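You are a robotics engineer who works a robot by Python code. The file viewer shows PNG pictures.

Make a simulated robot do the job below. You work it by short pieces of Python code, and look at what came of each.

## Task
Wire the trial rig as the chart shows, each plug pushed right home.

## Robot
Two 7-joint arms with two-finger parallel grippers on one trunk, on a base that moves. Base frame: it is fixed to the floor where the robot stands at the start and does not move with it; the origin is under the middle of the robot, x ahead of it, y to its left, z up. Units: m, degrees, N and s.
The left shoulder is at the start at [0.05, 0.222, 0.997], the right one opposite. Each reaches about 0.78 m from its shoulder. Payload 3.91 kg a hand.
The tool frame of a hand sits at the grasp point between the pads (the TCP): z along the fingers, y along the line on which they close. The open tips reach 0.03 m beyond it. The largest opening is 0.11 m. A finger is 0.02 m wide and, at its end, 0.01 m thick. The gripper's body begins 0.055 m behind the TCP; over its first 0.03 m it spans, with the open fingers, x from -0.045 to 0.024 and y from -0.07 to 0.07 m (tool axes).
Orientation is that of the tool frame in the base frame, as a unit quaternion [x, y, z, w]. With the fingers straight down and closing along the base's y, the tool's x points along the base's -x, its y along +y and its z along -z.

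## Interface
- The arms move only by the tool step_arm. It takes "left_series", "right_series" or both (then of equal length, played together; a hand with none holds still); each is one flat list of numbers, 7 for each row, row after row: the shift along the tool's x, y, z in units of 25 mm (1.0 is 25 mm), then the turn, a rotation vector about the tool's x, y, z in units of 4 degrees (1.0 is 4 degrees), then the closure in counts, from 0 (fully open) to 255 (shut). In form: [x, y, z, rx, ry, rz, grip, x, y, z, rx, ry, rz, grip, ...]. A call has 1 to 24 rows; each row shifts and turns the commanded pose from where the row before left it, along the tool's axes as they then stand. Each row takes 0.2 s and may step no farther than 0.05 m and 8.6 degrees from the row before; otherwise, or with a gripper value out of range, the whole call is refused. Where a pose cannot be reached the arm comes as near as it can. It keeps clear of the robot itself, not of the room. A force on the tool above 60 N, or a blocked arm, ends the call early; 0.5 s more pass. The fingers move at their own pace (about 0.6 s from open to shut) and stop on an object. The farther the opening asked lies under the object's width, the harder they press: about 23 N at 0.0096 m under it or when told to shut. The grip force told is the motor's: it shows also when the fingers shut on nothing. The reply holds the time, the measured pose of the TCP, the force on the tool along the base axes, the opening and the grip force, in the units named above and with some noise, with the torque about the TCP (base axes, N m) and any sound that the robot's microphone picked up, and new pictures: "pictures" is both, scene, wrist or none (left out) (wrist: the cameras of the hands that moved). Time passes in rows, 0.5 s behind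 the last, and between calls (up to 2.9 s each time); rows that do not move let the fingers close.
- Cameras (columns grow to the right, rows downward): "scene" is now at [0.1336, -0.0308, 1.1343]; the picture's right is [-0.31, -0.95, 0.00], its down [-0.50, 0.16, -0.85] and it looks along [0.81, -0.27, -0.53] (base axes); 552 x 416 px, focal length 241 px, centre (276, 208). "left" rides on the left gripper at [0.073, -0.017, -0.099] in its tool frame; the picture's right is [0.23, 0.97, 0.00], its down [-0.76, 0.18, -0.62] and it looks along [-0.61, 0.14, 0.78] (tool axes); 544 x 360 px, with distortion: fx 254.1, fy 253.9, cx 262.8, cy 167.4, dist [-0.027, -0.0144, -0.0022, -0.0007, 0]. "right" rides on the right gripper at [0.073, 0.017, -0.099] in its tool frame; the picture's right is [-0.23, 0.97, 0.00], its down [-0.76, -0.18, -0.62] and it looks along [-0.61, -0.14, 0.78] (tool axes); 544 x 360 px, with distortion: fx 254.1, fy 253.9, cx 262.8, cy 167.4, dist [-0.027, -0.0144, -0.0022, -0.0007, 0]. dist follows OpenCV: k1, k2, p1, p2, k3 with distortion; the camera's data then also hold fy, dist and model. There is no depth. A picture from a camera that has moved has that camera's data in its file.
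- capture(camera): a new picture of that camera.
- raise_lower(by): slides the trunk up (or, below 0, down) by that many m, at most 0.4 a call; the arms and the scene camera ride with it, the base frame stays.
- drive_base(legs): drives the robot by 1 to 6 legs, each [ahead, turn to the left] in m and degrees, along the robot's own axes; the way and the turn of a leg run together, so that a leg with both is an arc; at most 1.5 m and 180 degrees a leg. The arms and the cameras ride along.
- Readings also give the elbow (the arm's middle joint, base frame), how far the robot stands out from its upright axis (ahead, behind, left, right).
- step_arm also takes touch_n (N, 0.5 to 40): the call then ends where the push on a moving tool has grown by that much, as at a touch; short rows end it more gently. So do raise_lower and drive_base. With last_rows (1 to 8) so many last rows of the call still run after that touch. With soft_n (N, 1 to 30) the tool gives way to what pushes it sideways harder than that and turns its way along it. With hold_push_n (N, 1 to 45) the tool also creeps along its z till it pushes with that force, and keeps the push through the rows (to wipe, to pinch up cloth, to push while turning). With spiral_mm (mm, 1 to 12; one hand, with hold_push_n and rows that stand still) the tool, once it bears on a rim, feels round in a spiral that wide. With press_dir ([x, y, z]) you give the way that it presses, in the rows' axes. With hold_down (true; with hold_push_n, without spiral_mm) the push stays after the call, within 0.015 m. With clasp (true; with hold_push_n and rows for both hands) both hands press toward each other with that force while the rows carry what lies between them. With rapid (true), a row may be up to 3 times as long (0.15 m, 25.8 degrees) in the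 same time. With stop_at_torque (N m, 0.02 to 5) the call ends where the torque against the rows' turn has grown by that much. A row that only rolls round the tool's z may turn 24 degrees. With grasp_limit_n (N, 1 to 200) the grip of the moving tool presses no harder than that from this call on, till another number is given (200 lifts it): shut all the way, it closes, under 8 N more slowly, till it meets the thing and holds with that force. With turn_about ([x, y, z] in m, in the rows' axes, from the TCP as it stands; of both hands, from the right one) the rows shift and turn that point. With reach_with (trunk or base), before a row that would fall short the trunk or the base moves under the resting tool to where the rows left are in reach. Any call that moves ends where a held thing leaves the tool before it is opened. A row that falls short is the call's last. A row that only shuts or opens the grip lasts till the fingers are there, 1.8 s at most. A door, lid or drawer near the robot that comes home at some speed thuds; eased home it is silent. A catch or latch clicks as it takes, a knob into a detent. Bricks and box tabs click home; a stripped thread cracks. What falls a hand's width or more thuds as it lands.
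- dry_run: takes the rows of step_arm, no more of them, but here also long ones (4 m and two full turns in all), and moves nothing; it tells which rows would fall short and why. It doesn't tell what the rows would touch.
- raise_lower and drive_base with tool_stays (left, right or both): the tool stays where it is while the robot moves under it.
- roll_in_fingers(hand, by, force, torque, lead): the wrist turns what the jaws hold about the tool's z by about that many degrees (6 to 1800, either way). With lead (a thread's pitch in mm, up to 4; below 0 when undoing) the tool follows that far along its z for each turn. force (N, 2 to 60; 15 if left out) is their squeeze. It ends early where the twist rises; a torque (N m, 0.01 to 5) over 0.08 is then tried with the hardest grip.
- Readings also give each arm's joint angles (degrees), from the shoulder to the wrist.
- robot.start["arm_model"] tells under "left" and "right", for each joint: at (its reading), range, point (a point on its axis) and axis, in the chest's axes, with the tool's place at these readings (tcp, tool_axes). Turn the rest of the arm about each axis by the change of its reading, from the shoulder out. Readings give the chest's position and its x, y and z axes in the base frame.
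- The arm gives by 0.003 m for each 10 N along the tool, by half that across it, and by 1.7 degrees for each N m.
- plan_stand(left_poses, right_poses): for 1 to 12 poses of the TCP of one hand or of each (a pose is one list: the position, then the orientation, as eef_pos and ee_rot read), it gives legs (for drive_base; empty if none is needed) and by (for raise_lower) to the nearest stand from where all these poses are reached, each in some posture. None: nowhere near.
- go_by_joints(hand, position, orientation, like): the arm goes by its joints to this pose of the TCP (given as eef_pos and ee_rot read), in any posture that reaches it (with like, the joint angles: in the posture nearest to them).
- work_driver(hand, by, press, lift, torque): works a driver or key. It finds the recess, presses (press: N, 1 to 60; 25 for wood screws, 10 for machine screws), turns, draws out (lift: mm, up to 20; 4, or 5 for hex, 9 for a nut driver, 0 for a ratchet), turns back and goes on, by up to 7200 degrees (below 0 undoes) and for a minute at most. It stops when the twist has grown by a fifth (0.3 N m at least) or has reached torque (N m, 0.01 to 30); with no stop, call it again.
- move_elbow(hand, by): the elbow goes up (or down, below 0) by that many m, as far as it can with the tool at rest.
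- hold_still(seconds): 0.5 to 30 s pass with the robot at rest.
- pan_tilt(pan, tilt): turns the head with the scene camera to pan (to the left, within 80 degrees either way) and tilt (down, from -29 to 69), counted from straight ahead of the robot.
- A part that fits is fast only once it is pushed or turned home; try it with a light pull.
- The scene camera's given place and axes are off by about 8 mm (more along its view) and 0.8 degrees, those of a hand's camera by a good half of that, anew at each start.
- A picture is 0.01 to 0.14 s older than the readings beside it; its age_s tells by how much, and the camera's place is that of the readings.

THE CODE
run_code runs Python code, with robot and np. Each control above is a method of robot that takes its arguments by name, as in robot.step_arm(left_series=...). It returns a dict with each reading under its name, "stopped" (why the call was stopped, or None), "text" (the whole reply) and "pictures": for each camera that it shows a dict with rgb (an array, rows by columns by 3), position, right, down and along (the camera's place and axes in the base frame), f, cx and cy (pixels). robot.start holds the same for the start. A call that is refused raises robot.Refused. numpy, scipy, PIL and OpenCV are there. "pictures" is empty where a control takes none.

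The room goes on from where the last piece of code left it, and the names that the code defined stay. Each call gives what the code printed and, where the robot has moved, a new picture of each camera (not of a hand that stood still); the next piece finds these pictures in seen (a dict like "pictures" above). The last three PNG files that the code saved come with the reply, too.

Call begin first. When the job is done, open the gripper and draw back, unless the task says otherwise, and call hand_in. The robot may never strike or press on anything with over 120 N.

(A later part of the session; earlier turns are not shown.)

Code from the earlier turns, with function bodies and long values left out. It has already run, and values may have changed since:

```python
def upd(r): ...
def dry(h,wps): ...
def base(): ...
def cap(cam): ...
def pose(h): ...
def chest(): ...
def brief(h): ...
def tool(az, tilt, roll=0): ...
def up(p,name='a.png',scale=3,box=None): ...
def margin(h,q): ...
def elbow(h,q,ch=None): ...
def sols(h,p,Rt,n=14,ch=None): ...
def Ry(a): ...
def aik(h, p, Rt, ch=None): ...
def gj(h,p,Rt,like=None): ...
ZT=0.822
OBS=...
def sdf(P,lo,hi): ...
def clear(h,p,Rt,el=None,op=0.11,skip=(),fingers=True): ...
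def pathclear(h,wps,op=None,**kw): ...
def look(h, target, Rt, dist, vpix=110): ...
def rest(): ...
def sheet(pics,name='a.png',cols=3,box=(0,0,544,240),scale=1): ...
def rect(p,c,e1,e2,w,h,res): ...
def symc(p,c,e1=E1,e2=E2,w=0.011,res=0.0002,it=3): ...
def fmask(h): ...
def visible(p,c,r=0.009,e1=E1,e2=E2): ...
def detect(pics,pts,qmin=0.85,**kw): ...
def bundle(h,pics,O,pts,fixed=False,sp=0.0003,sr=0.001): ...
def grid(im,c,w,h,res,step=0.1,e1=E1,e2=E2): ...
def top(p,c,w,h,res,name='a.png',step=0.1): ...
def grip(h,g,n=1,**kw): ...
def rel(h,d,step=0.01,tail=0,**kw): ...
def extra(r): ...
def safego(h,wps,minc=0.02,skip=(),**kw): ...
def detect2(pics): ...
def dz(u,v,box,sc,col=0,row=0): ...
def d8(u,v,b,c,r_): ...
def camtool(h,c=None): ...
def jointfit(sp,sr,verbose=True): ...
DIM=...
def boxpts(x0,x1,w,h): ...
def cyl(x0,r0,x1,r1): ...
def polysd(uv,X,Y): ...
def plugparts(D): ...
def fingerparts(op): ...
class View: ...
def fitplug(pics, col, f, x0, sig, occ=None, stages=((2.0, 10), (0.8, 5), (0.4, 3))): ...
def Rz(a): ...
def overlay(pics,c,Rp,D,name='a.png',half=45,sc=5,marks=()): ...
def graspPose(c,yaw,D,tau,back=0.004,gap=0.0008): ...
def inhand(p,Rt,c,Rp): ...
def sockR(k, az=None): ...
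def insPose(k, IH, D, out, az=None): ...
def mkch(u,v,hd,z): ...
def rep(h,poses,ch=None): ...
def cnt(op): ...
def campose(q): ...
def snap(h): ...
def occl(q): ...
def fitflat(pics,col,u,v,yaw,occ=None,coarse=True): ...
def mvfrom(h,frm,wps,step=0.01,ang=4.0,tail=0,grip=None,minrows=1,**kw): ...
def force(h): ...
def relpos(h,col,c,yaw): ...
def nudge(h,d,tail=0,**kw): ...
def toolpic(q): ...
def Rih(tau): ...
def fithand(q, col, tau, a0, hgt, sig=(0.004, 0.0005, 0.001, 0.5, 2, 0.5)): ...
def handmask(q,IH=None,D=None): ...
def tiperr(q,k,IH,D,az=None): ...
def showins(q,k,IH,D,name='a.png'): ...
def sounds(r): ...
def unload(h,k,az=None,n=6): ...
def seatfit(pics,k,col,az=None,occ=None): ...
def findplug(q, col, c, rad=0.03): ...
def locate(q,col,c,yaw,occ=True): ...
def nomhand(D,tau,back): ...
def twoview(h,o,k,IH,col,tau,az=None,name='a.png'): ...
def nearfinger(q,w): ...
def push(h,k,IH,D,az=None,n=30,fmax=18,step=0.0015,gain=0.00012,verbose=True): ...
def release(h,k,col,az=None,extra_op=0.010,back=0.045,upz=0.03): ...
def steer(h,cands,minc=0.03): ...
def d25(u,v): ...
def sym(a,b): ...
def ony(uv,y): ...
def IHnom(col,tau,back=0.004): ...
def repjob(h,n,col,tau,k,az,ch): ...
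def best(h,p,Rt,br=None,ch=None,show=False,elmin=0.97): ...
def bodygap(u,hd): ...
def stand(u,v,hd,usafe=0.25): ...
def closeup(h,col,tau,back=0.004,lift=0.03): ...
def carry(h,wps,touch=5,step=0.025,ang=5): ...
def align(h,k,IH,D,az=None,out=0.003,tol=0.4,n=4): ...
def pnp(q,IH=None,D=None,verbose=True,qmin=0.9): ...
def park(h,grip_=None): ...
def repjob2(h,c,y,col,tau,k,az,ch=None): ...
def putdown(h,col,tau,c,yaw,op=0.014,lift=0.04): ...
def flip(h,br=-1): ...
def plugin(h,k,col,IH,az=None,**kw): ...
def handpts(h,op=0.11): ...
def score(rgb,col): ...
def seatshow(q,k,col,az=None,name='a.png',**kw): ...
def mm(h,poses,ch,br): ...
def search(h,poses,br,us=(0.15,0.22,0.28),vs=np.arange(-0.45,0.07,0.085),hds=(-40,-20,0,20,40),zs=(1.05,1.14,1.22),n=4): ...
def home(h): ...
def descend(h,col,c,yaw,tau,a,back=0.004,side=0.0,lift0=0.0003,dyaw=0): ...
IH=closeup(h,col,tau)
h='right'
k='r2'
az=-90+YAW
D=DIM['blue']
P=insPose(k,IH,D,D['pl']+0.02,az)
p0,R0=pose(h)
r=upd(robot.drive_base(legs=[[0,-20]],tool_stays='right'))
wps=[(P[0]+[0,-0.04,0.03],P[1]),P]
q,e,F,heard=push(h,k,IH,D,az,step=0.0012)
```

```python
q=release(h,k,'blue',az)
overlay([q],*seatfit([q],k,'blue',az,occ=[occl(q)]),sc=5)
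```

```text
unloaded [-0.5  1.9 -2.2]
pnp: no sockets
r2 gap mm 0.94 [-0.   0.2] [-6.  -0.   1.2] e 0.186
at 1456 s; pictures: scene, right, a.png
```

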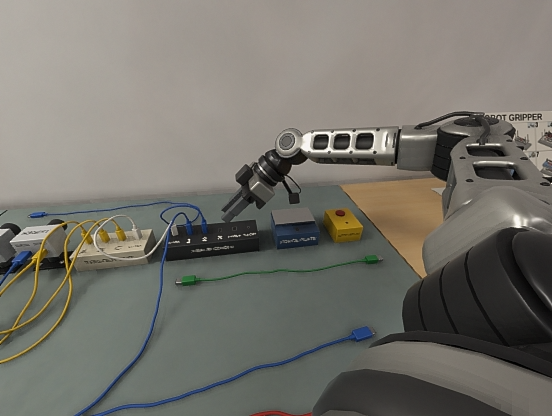

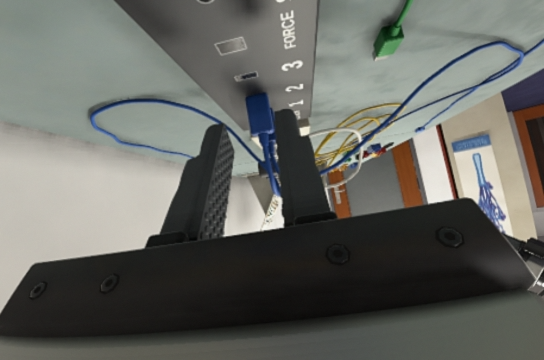

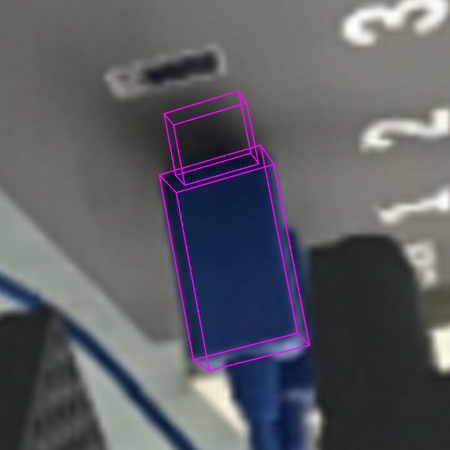

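```python
OBS['arch']=([0.78,-0.277,0.822],[0.97,0.02,0.975])
p0,R0=pose(h)
carry(h,[(p0+[-0.03,-0.06,0.08],R0)],touch=4)
r=upd(robot.raise_lower(by=0.08));home('right')
print(robot.start['arm_model']['right'])
g=DIM['green']
A=graspPose([0.7745,-0.234],88,g,30);B=graspPose([0.70,-0.55],-90,g,30)
search('right',[A,(A[0]+[-0.03,-0.08,0.1],tool(180,0)),B],-1,us=(0.1,0.17,0.24),vs=np.arange(-0.5,-0.05,0.1),hds=(-15,0,15,30),zs=(1.1,1.17,1.24))
search('right',[A,(A[0]+[-0.03,-0.08,0.1],tool(180,0)),B],1,us=(0.1,0.17,0.24),vs=np.arange(-0.5,-0.05,0.1),hds=(-15,0,15,30),zs=(1.1,1.17,1.24))
```

```text
{'at': [8.58, 133.62, 23.37, 89.63, -41.36, 115.16, -162.75], 'range': [[-66.0, 170.0], [-23.0, 147.0], [-147.0, 147.0], [2.0, 144.0], [-164.0, 164.0], [-115.0, 115.0], [-172.0, 172.0]], 'point': [[0.05, -0.1578, 0.0], [0.05, -0.2222, 0.0], [0.0408, -0.2869, 0.0609], [0.0367, -0.4322, 0.2114], [0.1141, -0.4219, 0.2642], [0.2834, -0.3692, 0.3475], [0.2834, -0.3692, 0.2925]], 'axis': [[0.0, -1.0, 0.0], [-0.9888, 0.0, -0.1492], [-0.103, -0.7239, 0.6822], [-0.4914, 0.6333, 0.5978], [0.8641, 0.2691, 0.4253], [-0.2972, 0.9548, -0.0002], [0.0002, -0.0002, -1.0]], 'slides': [False, False, False, False, False, False, False], 'tcp': [0.2834, -0.3692, 0.1575], 'tool_axes': [[-1.0, -0.0006, -0.0002], [-0.0006, 1.0, -0.0002], [0.0002, -0.0002, -1.0]]}
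right -1 43 (0.17, np.float64(-0.1), 30, 1.24) [[31, 65, -49, 69, 105, -57, 106], [83, 82, -101, 92, 88, -72, 40], [15, 85, -56, 81, 61, -66, -50]]
right -1 42 (0.17, np.float64(-0.1), 15, 1.24) [[60, 43, -79, 52, 111, -59, 101], [87, 56, -104, 78, 91, -73, 38], [69, 64, -105, 71, 63, -70, -53]]
right -1 40 (0.24, np.float64(-0.1), 15, 1.24) [[57, 56, -83, 77, 106, -49, 114], [89, 66, -107, 99, 87, -72, 49], [63, 75, -101, 90, 56, -73, -44]]
right -1 40 (0.24, np.float64(-0.1), 0, 1.24) [[64, 31, -89, 58, 108, -56, 107], [88, 40, -106, 83, 90, -73, 43], [72, 51, -106, 77, 58, -75, -50]]
right 1 36 (0.24, np.float64(-0.1), 15, 1.24) [[57, 56, -83, 77, -74, 49, -66], [89, 66, -107, 99, -93, 72, -131], [47, 75, -82, 90, -128, 76, 134]]
right 1 35 (0.24, np.float64(-0.1), 0, 1.24) [[64, 31, -89, 58, -72, 56, -73], [88, 40, -106, 83, -90, 73, -137], [72, 51, -106, 77, -122, 75, 130]]
right 1 34 (0.24, np.float64(-0.1), 0, 1.17) [[72, 36, -89, 69, -73, 60, -65], [97, 42, -106, 86, -84, 79, -137], [84, 56, -112, 87, -117, 81, 129]]
right 1 33 (0.1, np.float64(-0.2), 30, 1.24) [[70, 44, -106, 40, -41, 51, -84], [78, 60, -91, 71, -92, 77, -139], [63, 69, -99, 69, -114, 73, 133]]
at 1466 s; pictures: scene, right, left
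```

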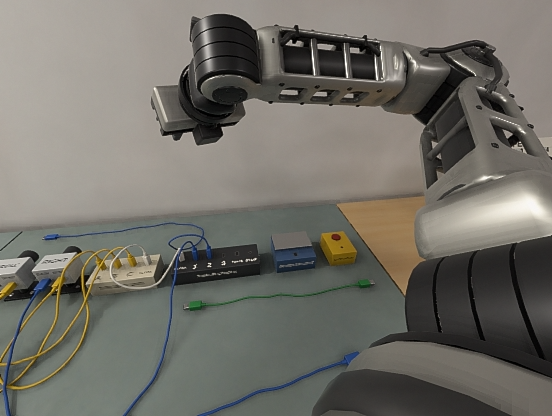

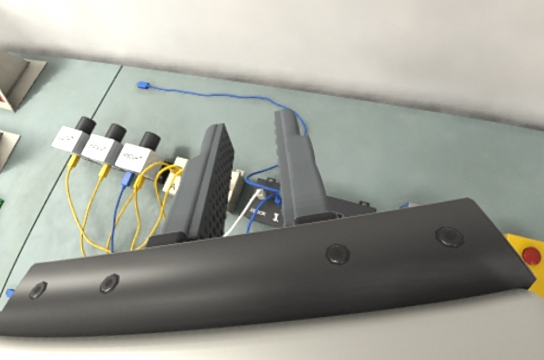

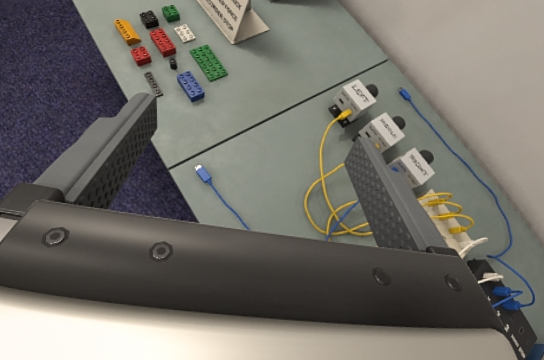

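```python
bl=DIM['blue'];rd=DIM['red']
jobs={'gA':A,'gM':(A[0]+[-0.03,-0.12,0.1],tool(180,0)),'gB':B,'bPick':graspPose([0.606,-0.529],-85,bl,45),'r3':insPose('r3',IHnom('blue',45),bl,0,az),
 'gPick':graspPose([0.78,-0.6],-90,g,45),'rF':insPose('rF',IHnom('green',45),g,0,az),'g2Pick':graspPose([0.71,-0.5],-90,g,45),'fp':insPose('fp',IHnom('green',45),g,0,az)}
res=[]
for u in (0.15,0.2,0.25):
  for v in (-0.35,-0.27,-0.19,-0.11):
    for hd in (0,15,30):
      for z in (1.12,1.2):
        ms=[]
        for n,(p,Rt) in jobs.items():
            b=best('right',p,Rt,-1,mkch(u,v,hd,z));ms.append(-1 if b is None or b[3]>0.575 else round(b[2]))
        res.append((min(ms),sum(m>15 for m in ms),(u,v,hd,z),ms))
res.sort(key=lambda t:(-t[1],-t[0]))
print(list(jobs))
for r_ in res[:10]: print(r_)
```

```text
['gA', 'gM', 'gB', 'bPick', 'r3', 'gPick', 'rF', 'g2Pick', 'fp']
(17, 9, (0.2, -0.35, 30, 1.2), [36, 38, 26, 17, 39, 24, 41, 19, 43])
(17, 9, (0.25, -0.35, 15, 1.2), [34, 39, 26, 17, 37, 21, 40, 18, 46])
(16, 9, (0.2, -0.27, 30, 1.2), [38, 35, 28, 16, 41, 27, 40, 18, 35])
(16, 9, (0.25, -0.27, 15, 1.2), [37, 39, 27, 16, 42, 23, 42, 18, 40])
(14, 8, (0.25, -0.35, 30, 1.2), [26, 36, 25, 14, 57, 20, 55, 17, 47])
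(14, 8, (0.25, -0.27, 30, 1.2), [31, 30, 26, 14, 51, 23, 50, 17, 41])
(11, 8, (0.25, -0.27, 15, 1.12), [27, 32, 21, 11, 47, 17, 46, 16, 37])
(-1, 8, (0.2, -0.19, 30, 1.2), [45, 35, 36, 20, 35, 34, 30, 21, -1])
(-1, 8, (0.25, -0.19, 15, 1.2), [41, 36, 30, 16, 40, 28, 37, 19, -1])
(15, 7, (0.25, -0.35, 15, 1.12), [23, 36, 21, 15, 49, 18, 48, 15, 43])
at 1466 s; pictures: none, as the robot has not moved
```

```python
stand(0.22,-0.30,22)
r=upd(robot.raise_lower(by=float(1.2-chest()[0][2])));print(chest()[0])
r=upd(robot.pan_tilt(pan=-25,tilt=42));s=cap('scene');up(s,'a.png',2)
top(s,[0.72,-0.3,ZT+0.004],1.0,0.55,0.001,'b.png');brief('right');brief('left')
```

```text
stand [ 0.215 -0.299 25.3  ] chest [ 0.216 -0.301  1.168] []
[ 0.2166 -0.3022  1.1974]
right t 1477.5 p [ 0.7715 -0.3504  1.2276] z [ 0.843  0.188 -0.505] x [0.492 0.112 0.863] F [-0.3 -0.   0.5] M [0.01 0.04 0.01] open 0.0261 gf 0.0 J [ 134   64 -111  126   58  -77 -103] elb [ 0.569 -0.674  1.293] stopped None
left t 1477.5 p [0.5292 0.1593 1.2287] z [ 0.69   0.525 -0.498] x [0.399 0.298 0.867] F [ 0.1  0.1 -0.4] M [-0.03 -0.01  0.01] open 0.11 gf 0.1 J [ 126   66 -102  127   56  -79 -106] elb [0.154 0.212 1.273] stopped None
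at 1477 s; pictures: scene, right, left, a.png
```

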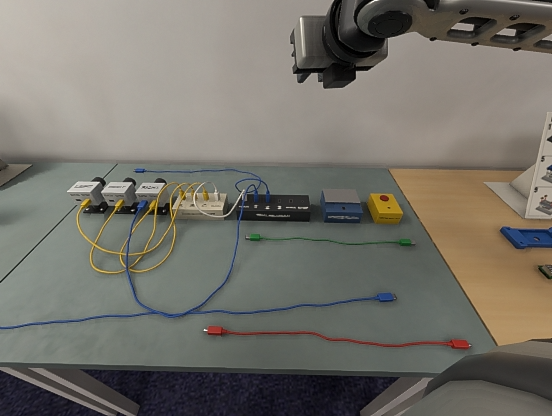

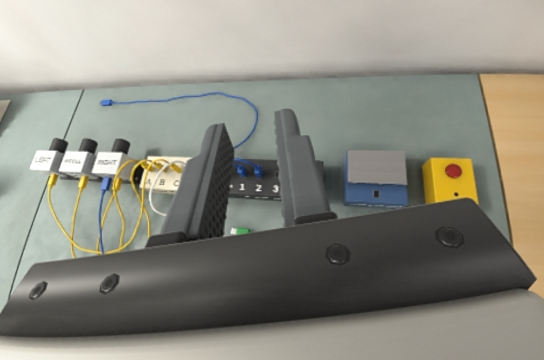

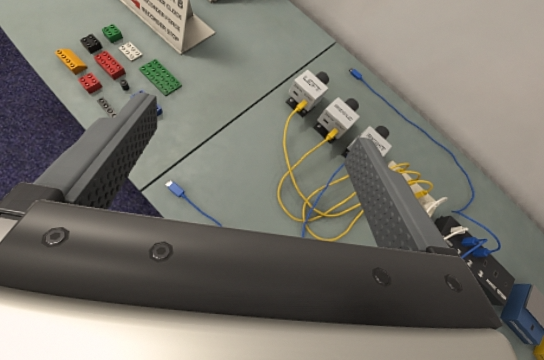

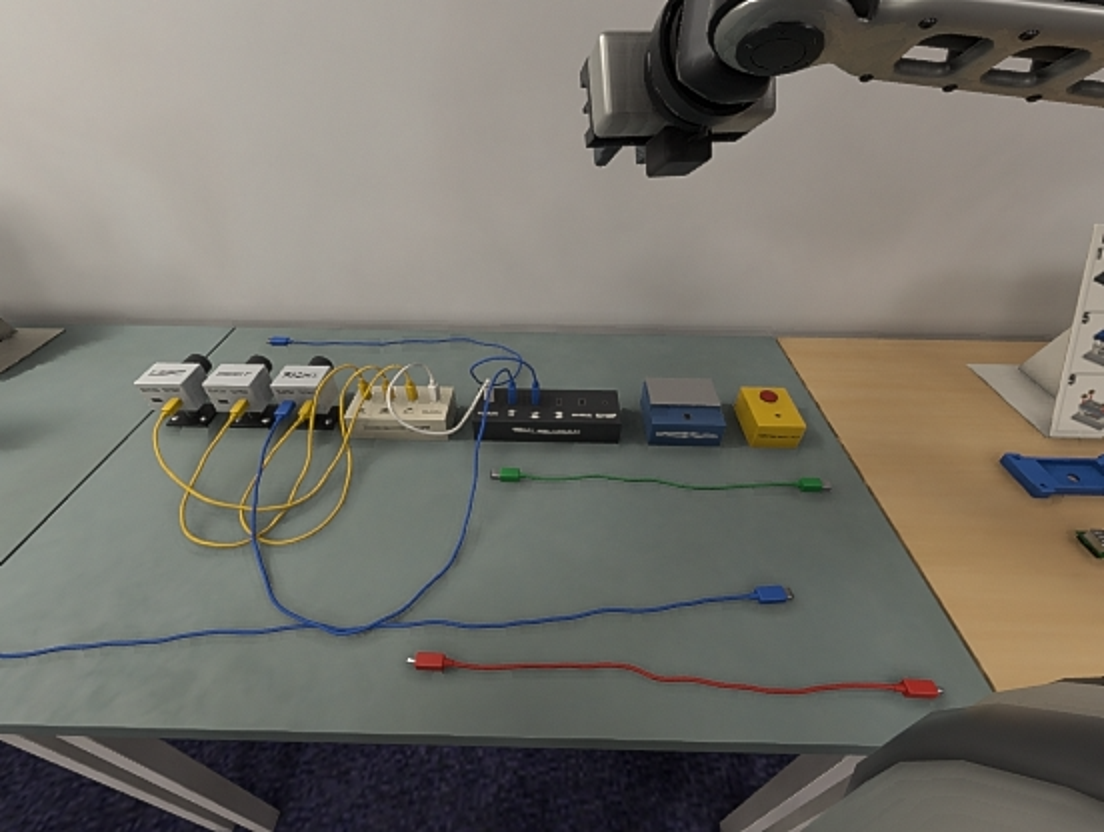

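```python
h='right';col='green';D=DIM[col];tau=30
c=np.array([0.7745,-0.234,ZT+0.006]);yaw=88
G=graspPose(c,yaw,D,tau)
grip(h,cnt(D['W']+0.016),1)
wps=[(G[0]+[-0.03,-0.05,0.14],G[1]),(G[0]+[0,0,0.035],G[1])]
print(dry(h,wps),pathclear(h,wps,skip=('arch',)),pathclear(h,wps))
```

```text
right hand would fall short: row 4, 5, 6, 7 (row 4: joint 7 at its end (1 is at the shoulder); short by 0.022 m and 8.0 degrees; another posture of the arm reaches the last pose; with reach_with the robot looks for a place from which the rows are in reach) (np.float64(0.0357), 'table') (np.float64(-0.0254), 'arch')
at 1478 s; pictures: scene, right
```

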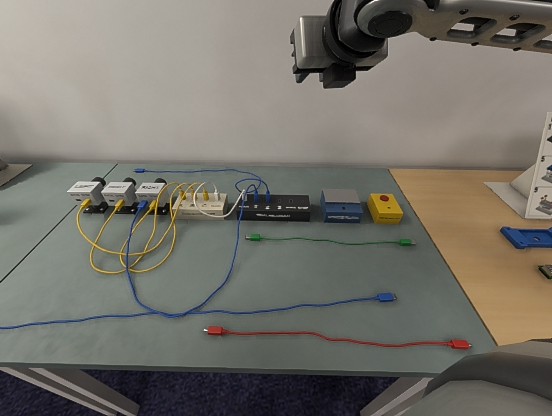

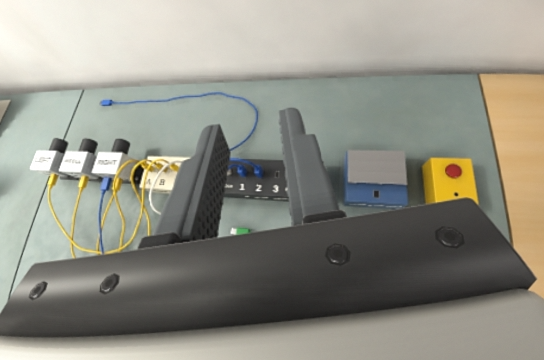

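```python
tau=38;G=graspPose(c,yaw,D,tau)
wps=[([0.74,-0.38,1.10],tool(-60,20)),([0.72,-0.36,1.03],tool(-170,0)),(G[0]+[-0.02,-0.04,0.13],G[1])]
print(dry(h,wps),pathclear(h,wps))
safego(h,wps,fix=0)
q=snap(h);up(q,'a.png',2)
```

```text
every row is in reach (np.float64(-0.0002), 'arch')
Traceback (most recent call last):
  File "code156", line 5, in <module>
    safego(h,wps,fix=0)
    ~~~~~~^^^^^^^^^^^^^
  File "code37", line 5, in safego
    if c[0]<min(minc,c0[0]-0.001): raise RuntimeError('clearance %s start %s'%(c,c0))
                                   ^^^^^^^^^^^^^^^^^^^^^^^^^^^^^^^^^^^^^^^^^^^^^^^^^^
RuntimeError: clearance (np.float64(-0.0002), 'arch') start (np.float64(0.2341), 'arch')
at 1478 s; pictures: scene
```

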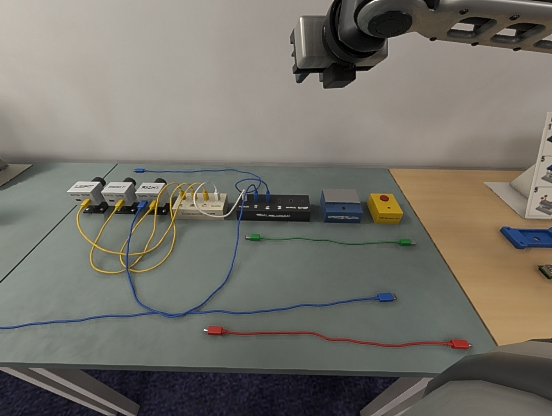

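```python
wps=[([0.74,-0.38,1.10],tool(-60,20)),([0.72,-0.36,1.03],tool(-170,0)),(G[0]+[-0.045,-0.04,0.11],G[1])]
safego(h,wps,fix=0)
q=snap(h);up(q,'a.png',2)
```

```text
right t 1487.6 p [ 0.7286 -0.2913  0.9608] z [ 0.021  0.614 -0.789] x [0.026 0.789 0.614] F [-0.1 -0.1  0.9] M [ 0.   -0.04  0.  ] open 0.0309 gf 0.1 J [ 100   63 -119  106  111  -35  145] elb [ 0.602 -0.648  1.213] stopped None
at 1488 s; pictures: scene, right, a.png
```

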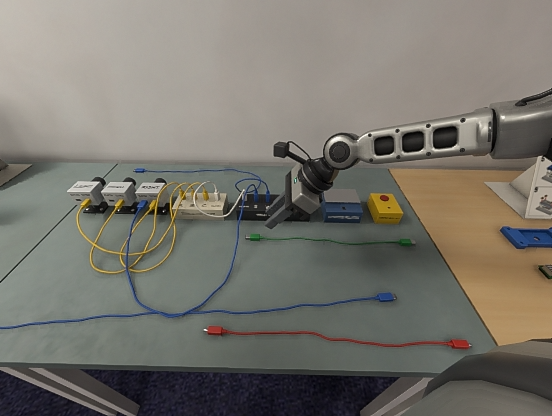

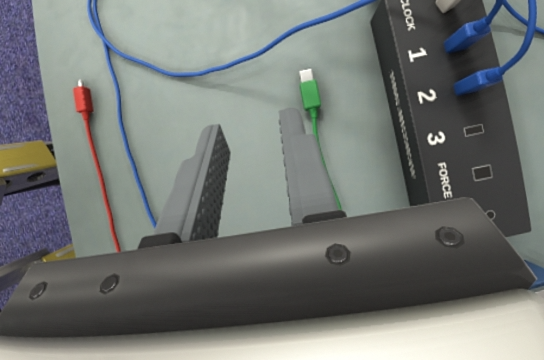

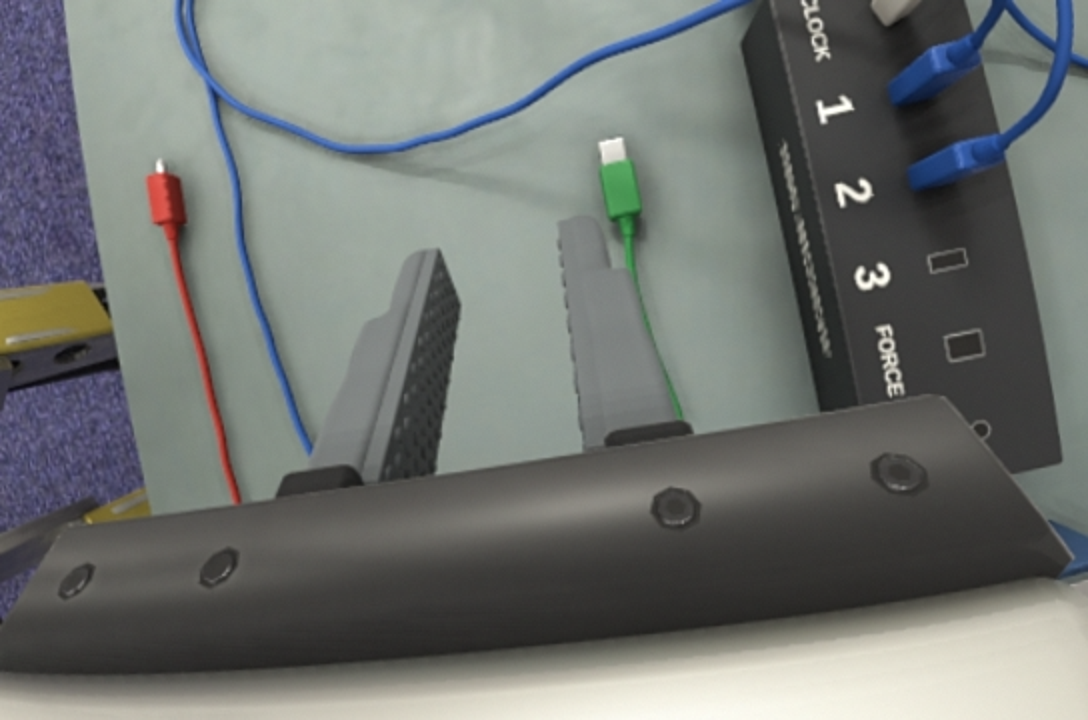

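```python
c,yaw,e=locate(q,col,c,yaw);print(c,yaw,e)
G=graspPose(c,yaw,D,tau);print(clear(h,*G,op=0.03,skip=('arch','table')))
carry(h,[(G[0]+[-0.01,-0.01,0.05],G[1]),(G[0]+[0,0,0.035],G[1])],touch=4)
a=snap(h);c,yaw,e=locate(a,col,c,yaw);print(c,yaw,e)
c,yaw=descend(h,col,c,yaw,tau,a)
IH=closeup(h,col,tau)
```

```text
[ 0.774  -0.2352  0.8282] 88.58835609769226 0.11293901727530146
(np.float64(0.0203), 'rec')
[ 0.7751 -0.2349  0.8282] 88.44138041466373 0.11014599285690772
touch True plug [ 0.774  -0.2355  0.8282] 88.1 0.12 off mm [ 0.5 -0.7 -0.2] [-0.   1.1  0.1]
open 0.015 gf 23.4
None []
in hand [ 0.0154  0.0004 -0.0239  0.0187  0.12   -0.1455] nom 0.0162 -0.0238 e 0.053 open 0.015
at 1502 s; pictures: scene, right, a.png
```

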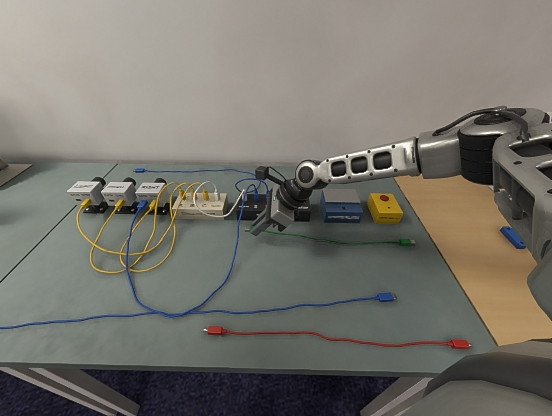

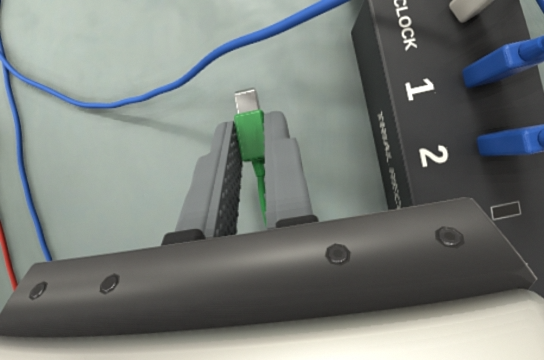

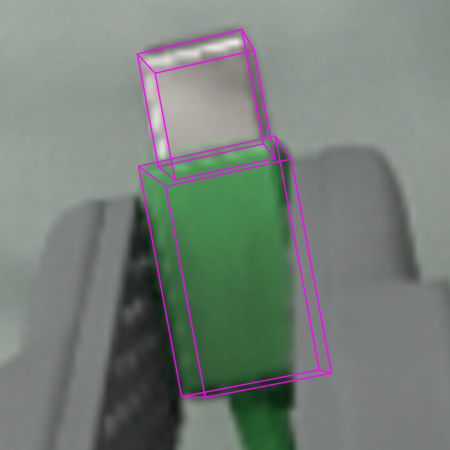

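```python
def plugpose(c,yaw,tilt,z,IH):
    Rt=tool(yaw,tilt);return np.array([c[0],c[1],z])-Rt.apply(IH[0]),Rt
wps=[plugpose([0.755,-0.26],100,28,0.87,IH),plugpose([0.715,-0.30],140,12,0.87,IH),plugpose([0.68,-0.37],190,8,0.87,IH),plugpose([0.675,-0.46],240,22,0.865,IH),plugpose([0.685,-0.53],270,38,0.855,IH)]
print(dry(h,wps),pathclear(h,wps,skip=('table',)))
carry(h,wps,touch=4,ang=6);brief(h)
putdown(h,col,tau,np.array([0.685,-0.535,ZT+0.006]),-90,lift=0.08)
```

```text
every row is in reach (np.float64(-0.0169), 'arch')
right t 1514.5 p [ 0.6886 -0.5161  0.8757] z [-0.003 -0.608 -0.794] x [ 0.004 -0.794  0.608] F [-0.4  0.1 -0.3] M [0.03 0.02 0.01] open 0.015 gf 23.1 J [  93   58 -127  107   73  -94  -11] elb [ 0.616 -0.626  1.189] stopped None
down True [ 0.6845 -0.5182  0.8504]
at 1522 s; pictures: scene, right
```

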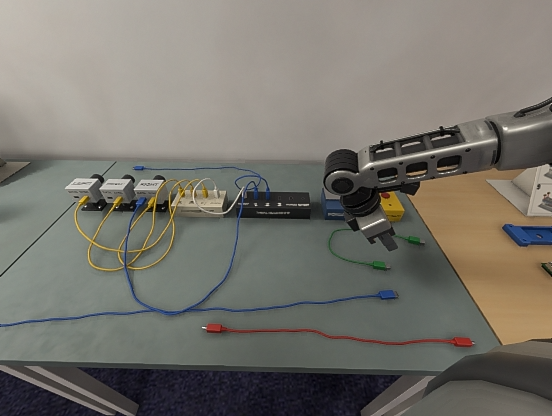

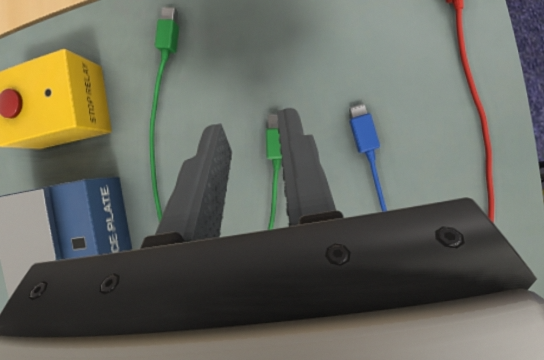

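```python
col='blue';D=DIM[col];tau=45
q=snap(h);c,yaw,e=locate(q,col,np.array([0.606,-0.529,0.826]),-85);print(c,yaw,e)
G=graspPose(c,yaw,D,tau)
wps=[(G[0]+[0,0,0.06],G[1]),(G[0]+[0,0,0.035],G[1])]
print(dry(h,wps+[G]),pathclear(h,wps))
safego(h,wps,fix=0)
a=snap(h);c,yaw,e=locate(a,col,c,yaw);print(c,yaw,e)
c,yaw=descend(h,col,c,yaw,tau,a)
IH=closeup(h,col,tau);brief(h)
```

```text
[ 0.6067 -0.5286  0.826 ] -84.86675061551279 0.11053295285637378
every row is in reach (np.float64(0.0356), 'table')
right t 1523.8 p [ 0.6052 -0.5113  0.8829] z [ 0.067 -0.704 -0.707] x [ 0.066 -0.704  0.707] F [ 0.5  0.7 -0.5] M [-0.02 -0.01  0.01] open 0.029 gf 0.1 J [  86   56 -125  123   67 -105    4] elb [ 0.62  -0.623  1.169] stopped None
[ 0.6075 -0.5274  0.826 ] -85.03595789026342 0.10687958769110663
touch True plug [ 0.6075 -0.5268  0.826 ] -85.5 0.15 off mm [0.6 1.3 0.7] [-0.8  0.1 -0.9]
open 0.0162 gf 23.1
None []
in hand [ 0.017   0.0005 -0.0249  0.0018 -0.0099  0.0105] nom 0.0159 -0.0247 e 0.051 open 0.0162
right t 1533.2 p [ 0.6058 -0.5115  0.8791] z [ 0.066 -0.704 -0.707] x [ 0.065 -0.704  0.707] F [ 0.1 -0.3 -0.2] M [ 0.01 -0.03 -0.03] open 0.0162 gf 23.1 J [  86   56 -126  123   67 -104    4] elb [ 0.62  -0.622  1.167] stopped None
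at 1533 s; pictures: scene, right, a.png
```

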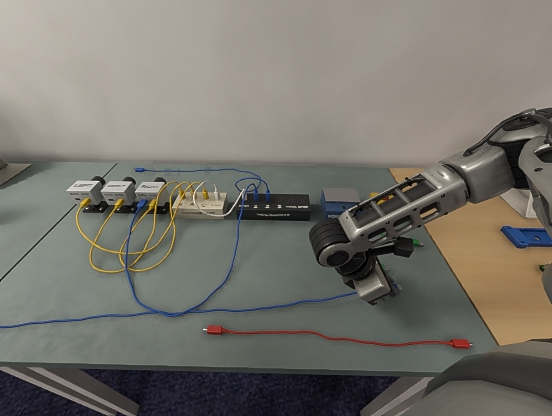

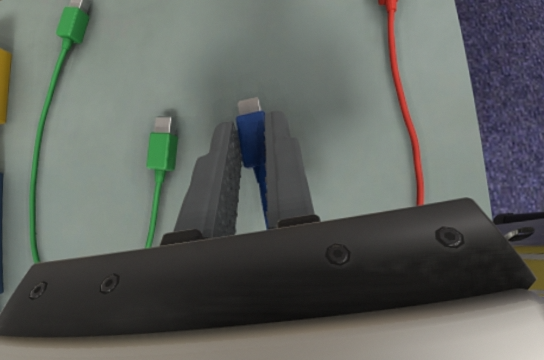

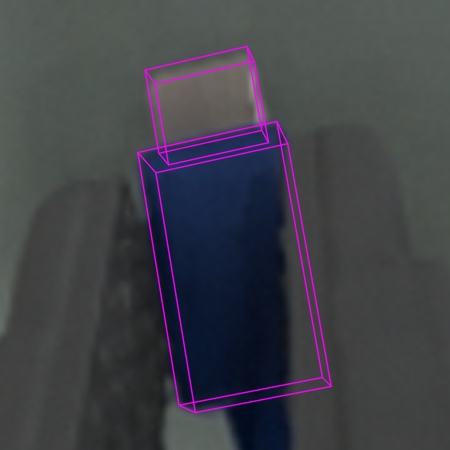

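```python
k='r3';P=insPose(k,IH,D,D['pl']+0.02,az);p0,R0=pose(h)
wps=[(p0+[0.03,0.03,0.07],R0),([0.78,-0.40,0.99],P[1]),(P[0]+[0,-0.035,0.03],P[1]),P]
print(dry(h,wps),pathclear(h,wps))
carry(h,wps,touch=4);brief(h)
q=align(h,k,IH,D,az,n=3);showins(q,k,IH,D)
```

```text
every row is in reach (np.float64(0.0203), 'arch')
right t 1551.2 p [ 0.8868 -0.3253  0.9239] z [ 0.013  0.704 -0.71 ] x [-0.008 -0.71  -0.704] F [-0.1 -0.7  0.2] M [-0.    0.01  0.01] open 0.0162 gf 23.0 J [ 78  47 -97  51 140 -56 -82] elb [ 0.634 -0.577  1.145] stopped None
pnp: no sockets
align [[-19.7, -1.3, 1.6], [-2.9, -0.1, 0.8], [-2.5, 0.5, 0.6], [-2.8, 1.6, -1.2]] [ 0.2  0.1 -0.1] F [0.5 0.8 0.2]
at 1554 s; pictures: scene, right, a.png
```

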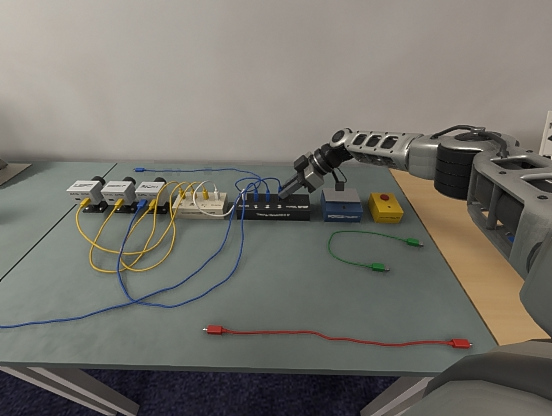

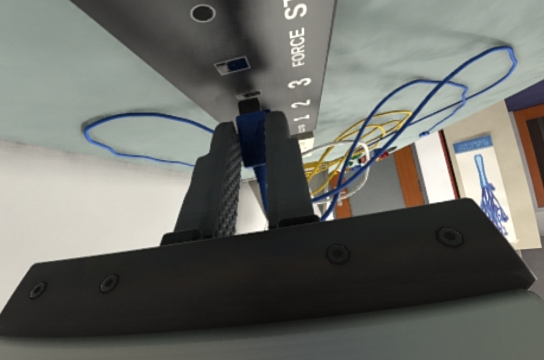

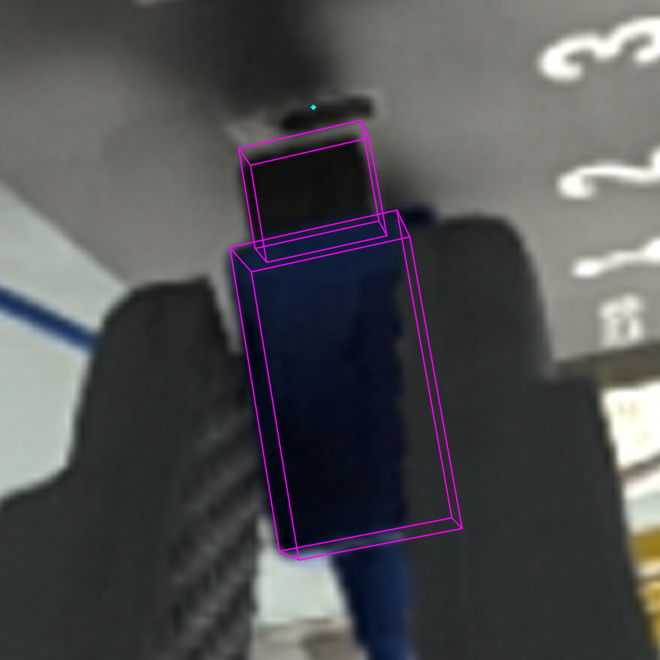

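```python
q,e,F,heard=push(h,k,IH,D,az,step=0.0012);showins(q,k,IH,D)
```

```text
depth:force -1.7:-0 0.3:-0 1.0:1 1.2:3 0.8:3 3.1:5 3.2:5 4.0:8 4.4:9 4.5:10 4.1:10 4.2:11 5.4:12 9.1:10* 9.2:10 10.0:10 9.5:12 9.0:16 8.9:17 9.2:19 | F [-18.6  -1.6   2.1] tip [ 9.2 -0.1 -1.3] ['heard: snap'] None
at 1568 s; pictures: scene, right, a.png
```

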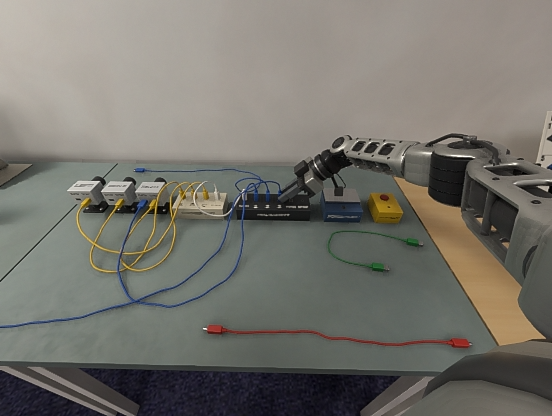

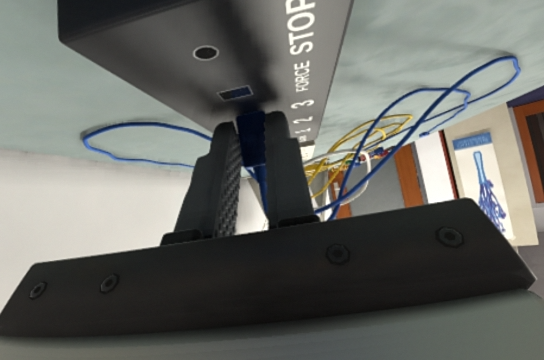

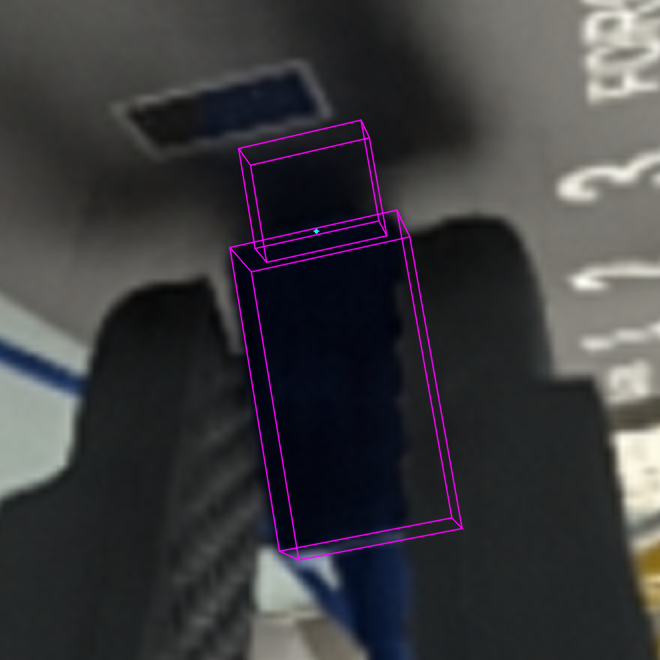

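```python
q=release(h,k,'blue',az)
overlay([q],*seatfit([q],k,'blue',az,occ=[occl(q)]),sc=5)
OBS['arch']=([0.78,-0.311,0.822],[0.97,0.02,0.975])
p0,R0=pose(h);carry(h,[(p0+[-0.03,-0.06,0.06],R0)],touch=4)
col='green';D=DIM[col];tau=45
c=np.array([0.765,-0.63,0.828]);yaw=-97
G=graspPose(c,yaw,D,tau);print(clear(h,*G,op=0.03,skip=('table',)))
wps=[(G[0]+[0,0.03,0.10],G[1])]
print(dry(h,wps+[G]),pathclear(h,wps))
```

```text
unloaded [-2.4  2.2 -2. ]
pnp: no sockets
r3 gap mm 0.09 [0.1 0.4] [-4.  -0.1  0.7] e 0.189
(np.float64(0.014), 'stop')
every row is in reach (np.float64(0.0602), 'stop')
at 1579 s; pictures: scene, right, a.png
```

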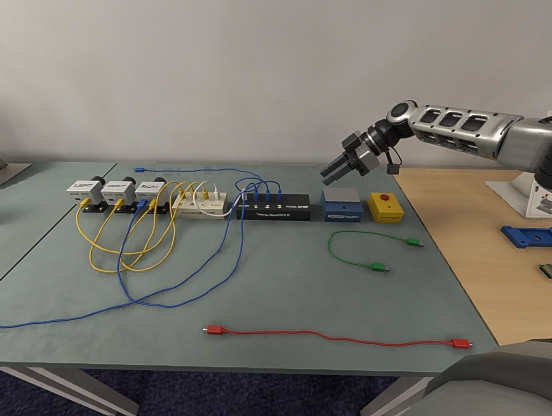

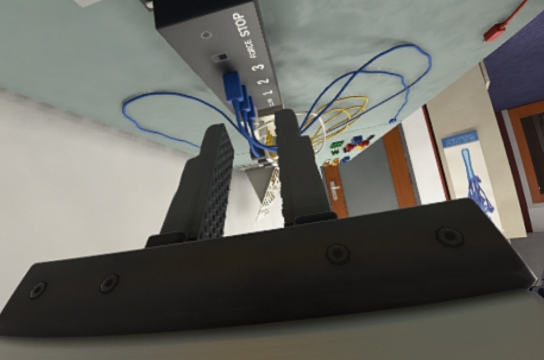

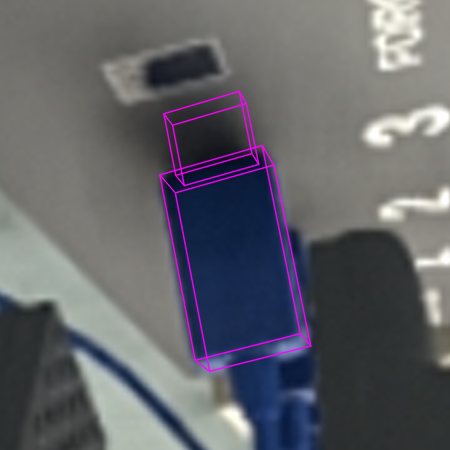

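```python
grip(h,cnt(D['W']+0.015),1)
safego(h,[([0.78,-0.52,1.02],tool(-95,15)),(G[0]+[0,0.02,0.08],G[1])],fix=0)
q=snap(h);c,yaw,e=locate(q,col,c,yaw);print(c,yaw,e);overlay([q],c,Rz(yaw),D)
G=graspPose(c,yaw,D,tau);print(clear(h,*G,op=0.03,skip=('table',)))
```

```text
right t 1582.5 p [ 0.7681 -0.5901  0.9289] z [-0.078 -0.704 -0.706] x [-0.083 -0.701  0.708] F [ 1.2 -0.5  0.2] M [-0.01  0.08 -0.01] open 0.0298 gf 0.1 J [  92   62 -118   88   69 -102  -29] elb [ 0.606 -0.647  1.193] stopped None
[ 0.7612 -0.6499  0.8282] -107.55137172189139 0.08684187908719052
(np.float64(-0.0012), 'stop')
at 1582 s; pictures: scene, right, a.png
```

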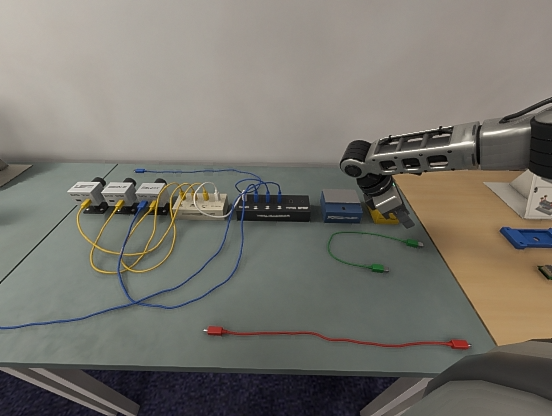

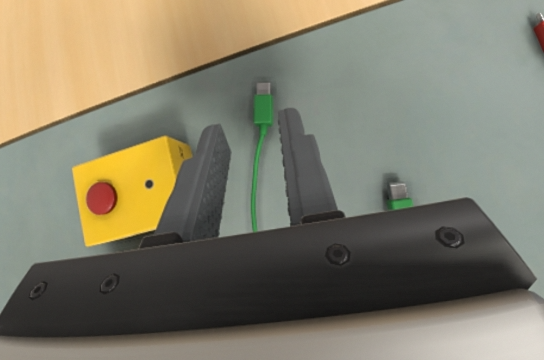

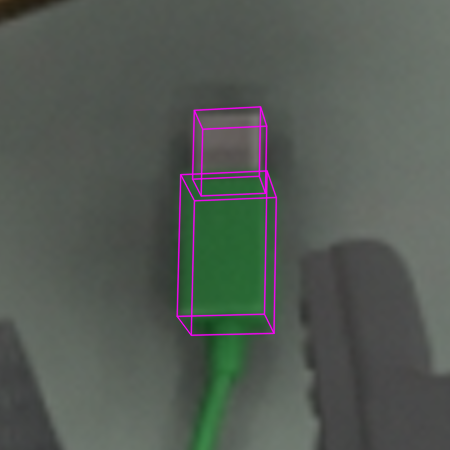

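```python
dy=15;G=graspPose(c,yaw+dy,D,tau);print(clear(h,*G,op=0.03,skip=('table',)))
carry(h,[(G[0]+[0,0,0.035],G[1])],touch=4)
a=snap(h);c,yaw,e=locate(a,col,c,yaw);print(c,yaw,e)
c,yaw=descend(h,col,c,yaw,tau,a,dyaw=dy)
IH=closeup(h,col,tau);brief(h)
```

```text
(np.float64(0.0155), 'stop')
[ 0.7618 -0.6508  0.8282] -107.55978366109892 0.08002544155086783
touch True plug [ 0.7619 -0.6506  0.8282] -107.5 0.13 off mm [ 0.1 -0.4  0.1] [ 0.1 -0.2  0. ]
open 0.0151 gf 23.4
None []
in hand [ 0.019   0.0004 -0.0227 -0.0217 -0.1549 -0.1028] nom 0.0179 -0.0225 e 0.073 open 0.0151
right t 1595.2 p [ 0.7633 -0.631   0.8783] z [-0.033 -0.707 -0.707] x [-0.038 -0.706  0.708] F [ 0.9 -0.5  0.1] M [-0.02  0.01  0.01] open 0.0151 gf 23.1 J [  84   65 -119   87   63  -93  -32] elb [ 0.593 -0.66   1.176] stopped None
at 1595 s; pictures: scene, right, a.png
```

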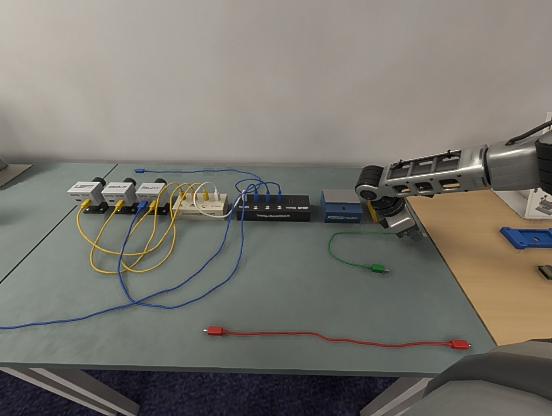

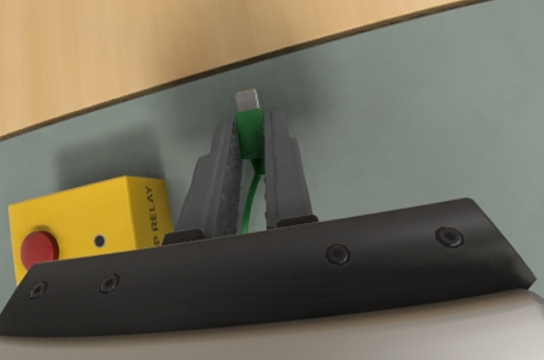

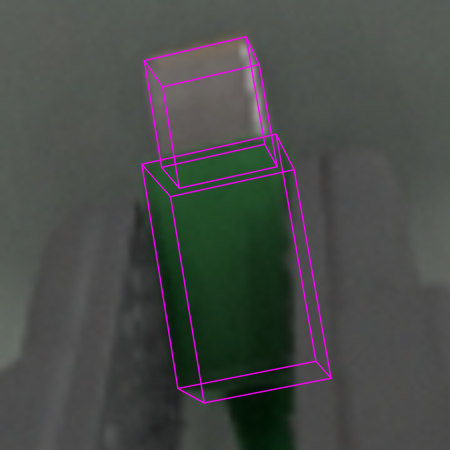

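```python
k='rF';P=insPose(k,IH,D,D['pl']+0.02,az);p0,R0=pose(h)
wps=[(p0+[-0.01,0.06,0.05],R0),([0.79,-0.44,0.96],P[1]),(P[0]+[0,-0.03,0.025],P[1]),P]
print(dry(h,wps),pathclear(h,wps),clear(h,*insPose(k,IH,D,0,az),op=0.015,fingers=False,skip=('arch',)))
carry(h,wps,touch=4);brief(h)
q=align(h,k,IH,D,az,n=3);showins(q,k,IH,D)
```

```text
every row is in reach (np.float64(0.018), 'arch') (np.float64(0.0161), 'force')
right t 1610.9 p [ 0.8852 -0.3554  0.9243] z [ 0.011  0.702 -0.713] x [-0.01  -0.712 -0.702] F [ 0.3 -0.9  0. ] M [ 0.02 -0.03  0.  ] open 0.015 gf 22.7 J [ 75  50 -93  51 138 -59 -84] elb [ 0.629 -0.594  1.145] stopped None
pnp: no sockets
align [[-17.5, -2.6, -0.4], [-5.0, 1.1, 0.3], [-5.0, 1.1, 0.5], [-4.6, -1.0, -0.5]] [0.1 0.2 0.1] F [ 0.1  0.6 -0.4]
at 1613 s; pictures: scene, right, a.png
```

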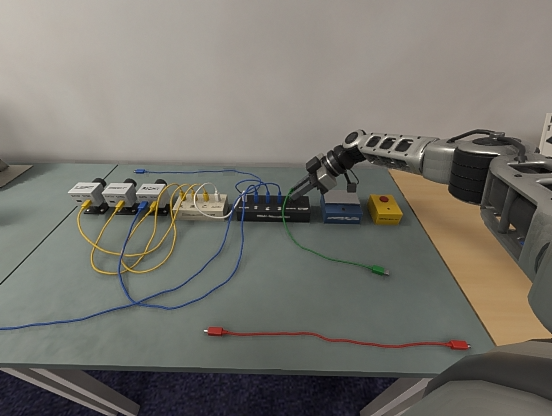

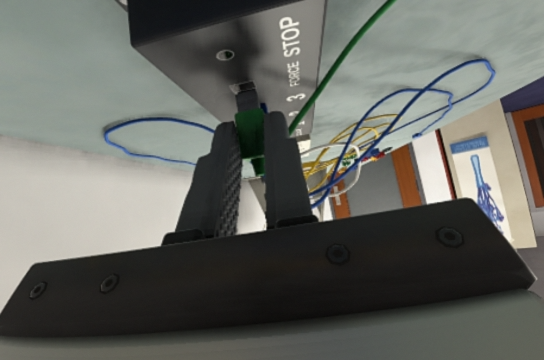

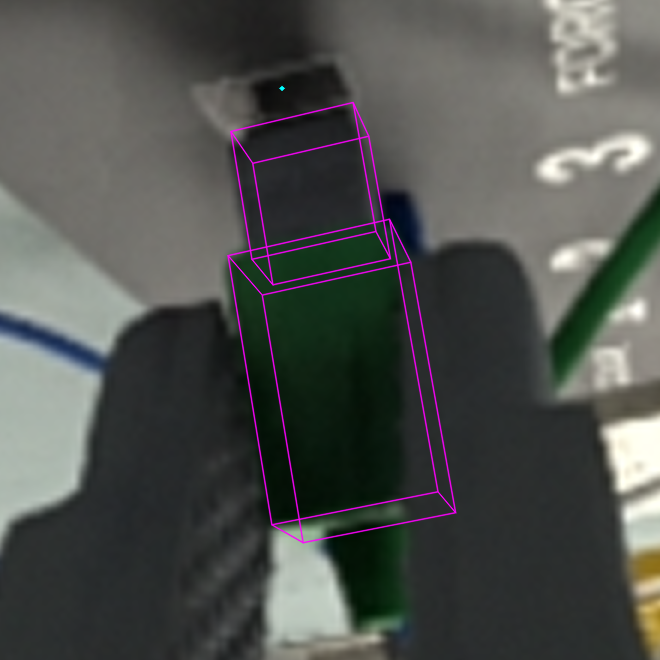

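```python
nudge(h,[0.0015,0,0],tail=2)
q,e,F,heard=push(h,k,IH,D,az,step=0.0012,n=36);showins(q,k,IH,D)
```

```text
depth:force -4.3:-0 -2.8:1 -1.7:-0 -0.5:0 -0.6:0 1.0:2 1.8:3 2.5:3 2.4:4 5.1:3 6.0:4 6.3:5 6.5:6 7.0:7 6.9:8 8.2:11 10.1:10 11.1:10* 11.3:10 11.5:11 11.5:12 11.4:13 11.9:15 11.6:18 | F [-18.5  -2.1   1.2] tip [11.6  0.6 -1. ] ['heard: snap'] None
at 1631 s; pictures: scene, right, a.png
```

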